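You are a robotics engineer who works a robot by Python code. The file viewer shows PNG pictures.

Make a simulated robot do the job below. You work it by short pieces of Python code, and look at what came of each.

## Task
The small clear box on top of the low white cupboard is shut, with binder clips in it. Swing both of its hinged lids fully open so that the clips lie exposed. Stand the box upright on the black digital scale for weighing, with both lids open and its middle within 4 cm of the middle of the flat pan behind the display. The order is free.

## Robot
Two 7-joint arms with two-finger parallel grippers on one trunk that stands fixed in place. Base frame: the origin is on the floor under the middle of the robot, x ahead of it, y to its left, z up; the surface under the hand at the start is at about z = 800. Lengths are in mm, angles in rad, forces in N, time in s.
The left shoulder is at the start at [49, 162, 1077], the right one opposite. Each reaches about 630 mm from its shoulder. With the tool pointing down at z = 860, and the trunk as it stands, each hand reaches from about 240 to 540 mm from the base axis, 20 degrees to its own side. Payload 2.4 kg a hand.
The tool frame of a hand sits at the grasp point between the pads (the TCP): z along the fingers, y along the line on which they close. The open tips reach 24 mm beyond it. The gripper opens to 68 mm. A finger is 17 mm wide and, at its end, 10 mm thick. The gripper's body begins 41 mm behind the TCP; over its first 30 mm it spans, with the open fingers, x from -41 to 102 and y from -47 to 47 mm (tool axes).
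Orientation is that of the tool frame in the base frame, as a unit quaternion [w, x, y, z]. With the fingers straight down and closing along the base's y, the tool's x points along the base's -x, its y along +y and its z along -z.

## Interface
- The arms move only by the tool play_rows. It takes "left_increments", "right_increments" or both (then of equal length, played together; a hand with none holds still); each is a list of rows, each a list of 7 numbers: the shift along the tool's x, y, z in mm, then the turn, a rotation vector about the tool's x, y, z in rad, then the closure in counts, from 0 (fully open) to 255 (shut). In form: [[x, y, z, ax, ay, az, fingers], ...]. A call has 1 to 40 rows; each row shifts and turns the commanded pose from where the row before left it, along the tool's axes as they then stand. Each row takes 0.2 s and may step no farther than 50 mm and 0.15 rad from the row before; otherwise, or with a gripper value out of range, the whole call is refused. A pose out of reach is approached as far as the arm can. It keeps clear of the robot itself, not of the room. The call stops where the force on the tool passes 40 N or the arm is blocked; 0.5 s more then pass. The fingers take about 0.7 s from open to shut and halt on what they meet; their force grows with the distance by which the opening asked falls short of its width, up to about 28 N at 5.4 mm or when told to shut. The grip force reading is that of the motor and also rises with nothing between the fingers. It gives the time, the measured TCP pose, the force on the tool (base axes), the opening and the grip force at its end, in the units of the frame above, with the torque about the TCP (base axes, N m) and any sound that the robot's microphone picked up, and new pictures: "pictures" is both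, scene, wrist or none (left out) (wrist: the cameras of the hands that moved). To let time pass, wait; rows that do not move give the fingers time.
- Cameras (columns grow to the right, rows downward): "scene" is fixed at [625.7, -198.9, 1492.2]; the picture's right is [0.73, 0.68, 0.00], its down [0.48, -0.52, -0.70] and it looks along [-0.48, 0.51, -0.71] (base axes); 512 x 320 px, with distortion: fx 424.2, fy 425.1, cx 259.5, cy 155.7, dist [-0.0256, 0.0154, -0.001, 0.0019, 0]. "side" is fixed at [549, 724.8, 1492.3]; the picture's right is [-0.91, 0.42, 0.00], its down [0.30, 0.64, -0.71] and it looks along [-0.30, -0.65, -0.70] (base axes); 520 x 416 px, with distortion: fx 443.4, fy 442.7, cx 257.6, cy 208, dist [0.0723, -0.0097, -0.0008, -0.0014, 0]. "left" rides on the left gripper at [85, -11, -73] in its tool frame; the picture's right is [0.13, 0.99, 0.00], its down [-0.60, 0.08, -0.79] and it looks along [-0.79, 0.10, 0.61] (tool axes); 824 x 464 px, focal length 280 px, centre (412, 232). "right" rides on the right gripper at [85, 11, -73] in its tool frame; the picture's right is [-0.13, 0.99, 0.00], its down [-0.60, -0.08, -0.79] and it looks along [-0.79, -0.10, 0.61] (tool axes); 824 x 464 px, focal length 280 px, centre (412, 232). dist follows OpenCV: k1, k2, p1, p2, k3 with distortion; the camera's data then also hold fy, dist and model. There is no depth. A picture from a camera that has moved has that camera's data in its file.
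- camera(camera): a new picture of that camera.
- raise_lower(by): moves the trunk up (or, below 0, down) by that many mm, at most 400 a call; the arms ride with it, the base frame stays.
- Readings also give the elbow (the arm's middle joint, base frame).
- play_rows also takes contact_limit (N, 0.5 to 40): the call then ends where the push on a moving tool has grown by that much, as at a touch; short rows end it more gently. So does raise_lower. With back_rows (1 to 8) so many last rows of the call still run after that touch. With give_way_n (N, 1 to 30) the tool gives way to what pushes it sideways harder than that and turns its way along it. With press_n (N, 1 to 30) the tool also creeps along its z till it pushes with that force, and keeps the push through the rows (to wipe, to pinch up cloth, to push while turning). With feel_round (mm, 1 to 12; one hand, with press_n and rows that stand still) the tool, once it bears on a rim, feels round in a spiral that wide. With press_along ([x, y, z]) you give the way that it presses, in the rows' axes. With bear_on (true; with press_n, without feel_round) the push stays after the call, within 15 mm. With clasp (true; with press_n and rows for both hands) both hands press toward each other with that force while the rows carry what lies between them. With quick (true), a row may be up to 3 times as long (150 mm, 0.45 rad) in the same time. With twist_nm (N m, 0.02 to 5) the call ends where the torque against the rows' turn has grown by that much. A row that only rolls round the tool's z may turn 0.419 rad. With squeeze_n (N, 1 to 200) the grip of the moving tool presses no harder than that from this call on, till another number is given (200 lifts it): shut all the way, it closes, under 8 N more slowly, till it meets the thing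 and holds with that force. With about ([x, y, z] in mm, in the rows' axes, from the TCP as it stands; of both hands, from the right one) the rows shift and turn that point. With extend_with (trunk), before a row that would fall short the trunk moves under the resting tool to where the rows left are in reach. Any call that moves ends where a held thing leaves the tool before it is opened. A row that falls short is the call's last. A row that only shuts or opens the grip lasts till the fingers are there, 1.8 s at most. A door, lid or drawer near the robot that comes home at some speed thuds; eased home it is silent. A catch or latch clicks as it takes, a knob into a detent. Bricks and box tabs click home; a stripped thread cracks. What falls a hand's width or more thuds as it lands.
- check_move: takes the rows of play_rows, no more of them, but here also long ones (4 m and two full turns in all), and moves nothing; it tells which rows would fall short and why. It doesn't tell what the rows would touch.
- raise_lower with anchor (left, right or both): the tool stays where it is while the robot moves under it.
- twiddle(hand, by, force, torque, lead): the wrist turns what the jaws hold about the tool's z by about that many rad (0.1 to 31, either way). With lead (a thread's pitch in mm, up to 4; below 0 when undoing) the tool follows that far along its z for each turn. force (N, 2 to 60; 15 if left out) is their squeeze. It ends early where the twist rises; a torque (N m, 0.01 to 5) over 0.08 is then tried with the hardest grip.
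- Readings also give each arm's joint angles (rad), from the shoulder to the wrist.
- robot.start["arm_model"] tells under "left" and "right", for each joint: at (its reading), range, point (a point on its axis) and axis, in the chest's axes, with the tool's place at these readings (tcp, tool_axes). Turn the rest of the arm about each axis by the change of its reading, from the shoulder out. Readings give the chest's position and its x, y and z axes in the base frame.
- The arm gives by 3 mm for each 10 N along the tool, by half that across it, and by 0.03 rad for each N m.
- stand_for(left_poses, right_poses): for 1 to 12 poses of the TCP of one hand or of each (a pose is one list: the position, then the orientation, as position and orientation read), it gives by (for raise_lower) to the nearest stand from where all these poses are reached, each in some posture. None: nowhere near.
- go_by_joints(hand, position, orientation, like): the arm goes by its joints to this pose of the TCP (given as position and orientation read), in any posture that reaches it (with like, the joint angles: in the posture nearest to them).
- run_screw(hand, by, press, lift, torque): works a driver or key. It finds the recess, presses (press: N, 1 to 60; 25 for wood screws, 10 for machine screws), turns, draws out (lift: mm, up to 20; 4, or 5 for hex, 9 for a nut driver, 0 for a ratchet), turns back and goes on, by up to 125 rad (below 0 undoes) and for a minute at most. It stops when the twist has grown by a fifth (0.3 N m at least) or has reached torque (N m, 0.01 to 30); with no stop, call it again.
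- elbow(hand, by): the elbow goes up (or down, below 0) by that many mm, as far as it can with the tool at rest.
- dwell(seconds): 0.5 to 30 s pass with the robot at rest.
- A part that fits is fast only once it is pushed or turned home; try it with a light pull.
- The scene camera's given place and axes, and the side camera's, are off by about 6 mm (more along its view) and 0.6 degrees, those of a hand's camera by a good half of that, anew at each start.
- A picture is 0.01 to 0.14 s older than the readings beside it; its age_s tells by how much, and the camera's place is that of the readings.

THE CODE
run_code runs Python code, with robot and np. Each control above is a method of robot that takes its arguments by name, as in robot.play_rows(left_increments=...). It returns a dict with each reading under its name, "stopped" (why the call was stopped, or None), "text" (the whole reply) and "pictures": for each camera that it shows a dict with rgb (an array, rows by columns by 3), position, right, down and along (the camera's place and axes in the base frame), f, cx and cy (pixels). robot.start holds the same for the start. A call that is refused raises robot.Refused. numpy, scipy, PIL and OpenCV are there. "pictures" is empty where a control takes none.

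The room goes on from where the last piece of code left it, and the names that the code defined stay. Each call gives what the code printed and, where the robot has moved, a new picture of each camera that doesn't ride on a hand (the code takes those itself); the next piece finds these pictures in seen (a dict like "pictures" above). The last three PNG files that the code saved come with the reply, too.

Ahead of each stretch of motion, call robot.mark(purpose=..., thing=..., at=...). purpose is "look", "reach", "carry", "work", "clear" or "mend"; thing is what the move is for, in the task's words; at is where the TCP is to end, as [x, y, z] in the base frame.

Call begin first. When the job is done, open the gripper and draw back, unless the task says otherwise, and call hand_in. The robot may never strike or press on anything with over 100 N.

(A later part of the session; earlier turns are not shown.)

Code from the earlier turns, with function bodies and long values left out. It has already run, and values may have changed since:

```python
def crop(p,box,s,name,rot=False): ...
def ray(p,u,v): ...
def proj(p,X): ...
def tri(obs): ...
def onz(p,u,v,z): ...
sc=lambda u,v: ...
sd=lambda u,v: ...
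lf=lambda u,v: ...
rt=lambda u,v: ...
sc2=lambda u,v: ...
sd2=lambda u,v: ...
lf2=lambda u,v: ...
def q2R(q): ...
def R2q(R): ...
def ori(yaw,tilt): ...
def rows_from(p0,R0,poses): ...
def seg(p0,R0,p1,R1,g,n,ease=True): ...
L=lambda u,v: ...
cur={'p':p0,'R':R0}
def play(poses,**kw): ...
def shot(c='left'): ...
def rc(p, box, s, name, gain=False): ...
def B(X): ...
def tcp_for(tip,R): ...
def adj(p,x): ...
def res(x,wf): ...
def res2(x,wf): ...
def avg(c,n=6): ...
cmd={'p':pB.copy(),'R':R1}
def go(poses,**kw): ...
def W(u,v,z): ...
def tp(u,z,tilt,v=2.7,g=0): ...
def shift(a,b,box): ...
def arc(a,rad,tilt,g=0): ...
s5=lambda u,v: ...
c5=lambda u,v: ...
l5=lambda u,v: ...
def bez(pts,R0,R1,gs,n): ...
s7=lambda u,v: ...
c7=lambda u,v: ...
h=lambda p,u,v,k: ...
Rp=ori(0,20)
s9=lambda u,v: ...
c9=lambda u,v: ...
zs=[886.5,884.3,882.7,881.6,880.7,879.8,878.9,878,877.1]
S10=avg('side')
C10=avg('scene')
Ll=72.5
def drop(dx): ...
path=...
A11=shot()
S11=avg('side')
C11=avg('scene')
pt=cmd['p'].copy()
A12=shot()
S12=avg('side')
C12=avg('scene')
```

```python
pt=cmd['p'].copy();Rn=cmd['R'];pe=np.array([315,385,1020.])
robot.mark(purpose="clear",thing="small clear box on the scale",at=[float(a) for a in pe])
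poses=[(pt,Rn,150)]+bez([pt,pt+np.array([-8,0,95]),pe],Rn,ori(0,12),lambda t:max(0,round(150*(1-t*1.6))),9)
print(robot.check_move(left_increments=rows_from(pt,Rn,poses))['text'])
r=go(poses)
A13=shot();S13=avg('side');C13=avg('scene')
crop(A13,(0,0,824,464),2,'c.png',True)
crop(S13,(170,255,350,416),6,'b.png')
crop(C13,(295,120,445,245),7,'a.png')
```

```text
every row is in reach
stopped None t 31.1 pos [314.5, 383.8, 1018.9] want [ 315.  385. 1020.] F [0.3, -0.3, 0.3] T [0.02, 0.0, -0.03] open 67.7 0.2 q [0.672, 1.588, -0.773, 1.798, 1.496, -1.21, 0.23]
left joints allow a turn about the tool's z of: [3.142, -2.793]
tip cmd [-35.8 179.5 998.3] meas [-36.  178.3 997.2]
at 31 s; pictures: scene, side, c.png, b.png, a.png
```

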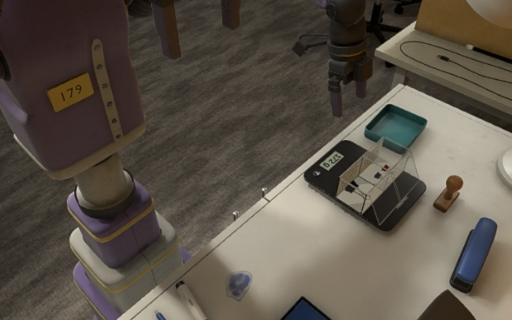

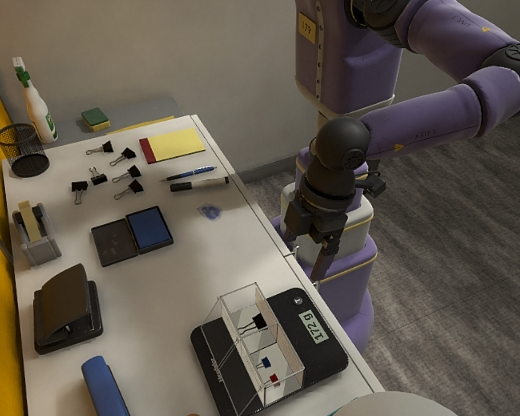

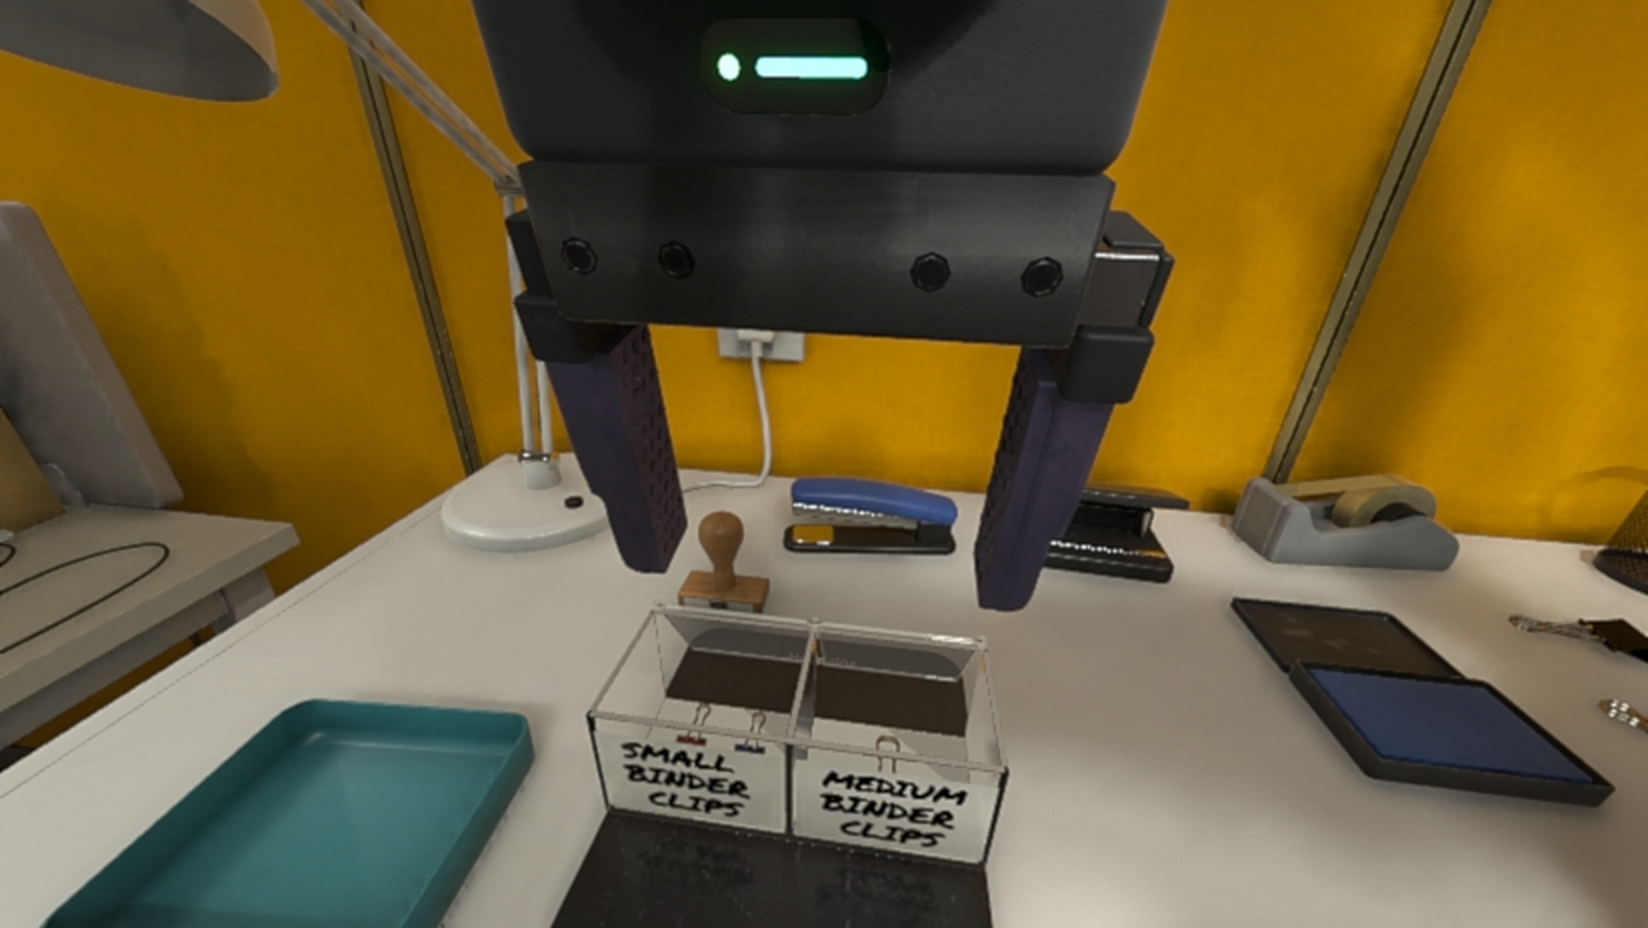

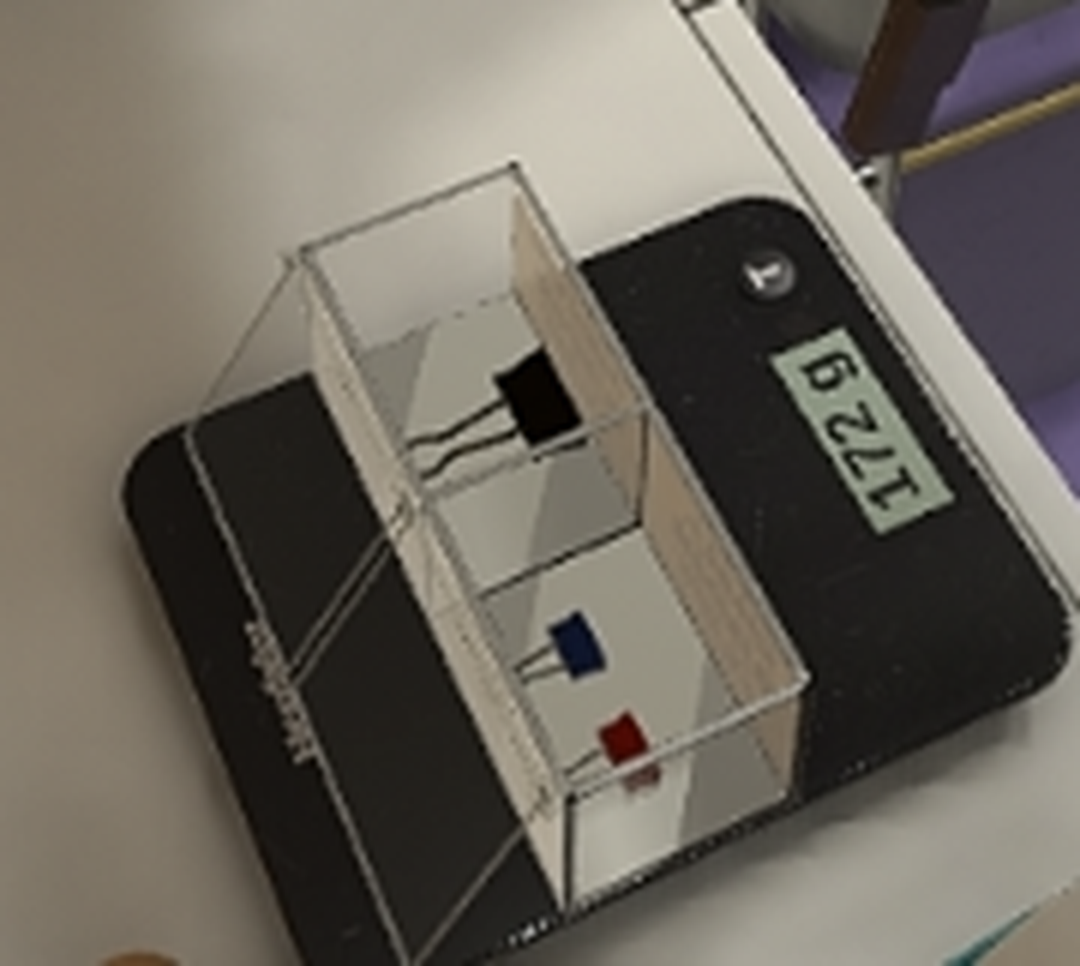

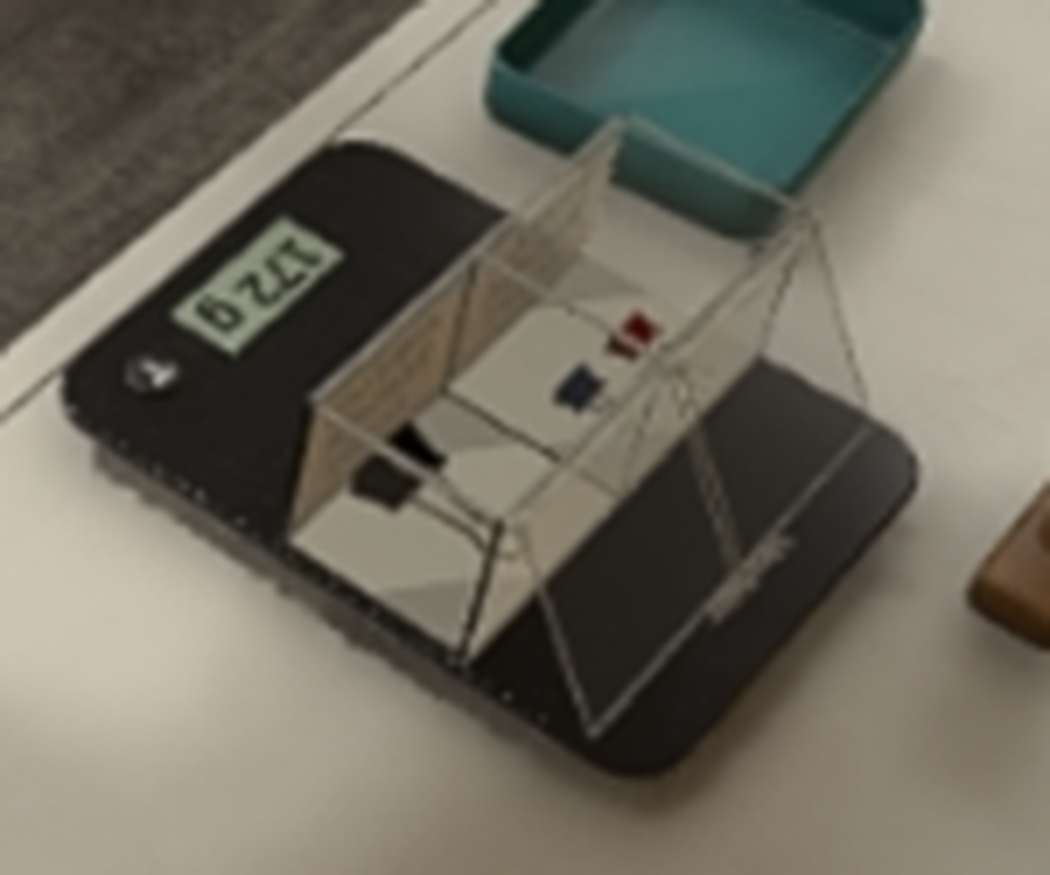

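```python
sE=lambda u,v:(S13,170+u/6-.5,255+v/6-.5)
cE=lambda u,v:(C13,295+u/7-.5,120+v/7-.5)
cs=np.array([tri(o)[0] for o in ([sE(515,165),cE(315,400)],[sE(303,250),cE(500,520)],[sE(568,798),cE(808,205)],[sE(807,680),cE(620,115)])])
print(cs,cs.mean(0))
back=onz(*sE(205,740),805);disp=onz(*sE(826,446),806);rt_=onz(*sE(650,235),806);lt_=onz(*sE(900,757),806)
pan=np.array([(back[0]+disp[0])/2,(rt_[1]+lt_[1])/2]);print(back,disp,rt_,lt_,pan,np.linalg.norm(cs.mean(0)[:2]-pan))
```

```text
[[362.4 315.2 871.1]
 [425.4 314.8 869.3]
 [425.  482.4 868.6]
 [360.6 480.6 866.8]] [393.35 398.25 868.95]
[493.  403.6 805. ] [303.  398.7 806. ] [316.3 313.5 806. ] [330.1 485.1 806. ] [398.  399.3] 4.7670745746211916
at 31 s; pictures: none, as the robot has not moved
```

Request:
hand_in()

```text
Handed in.
```

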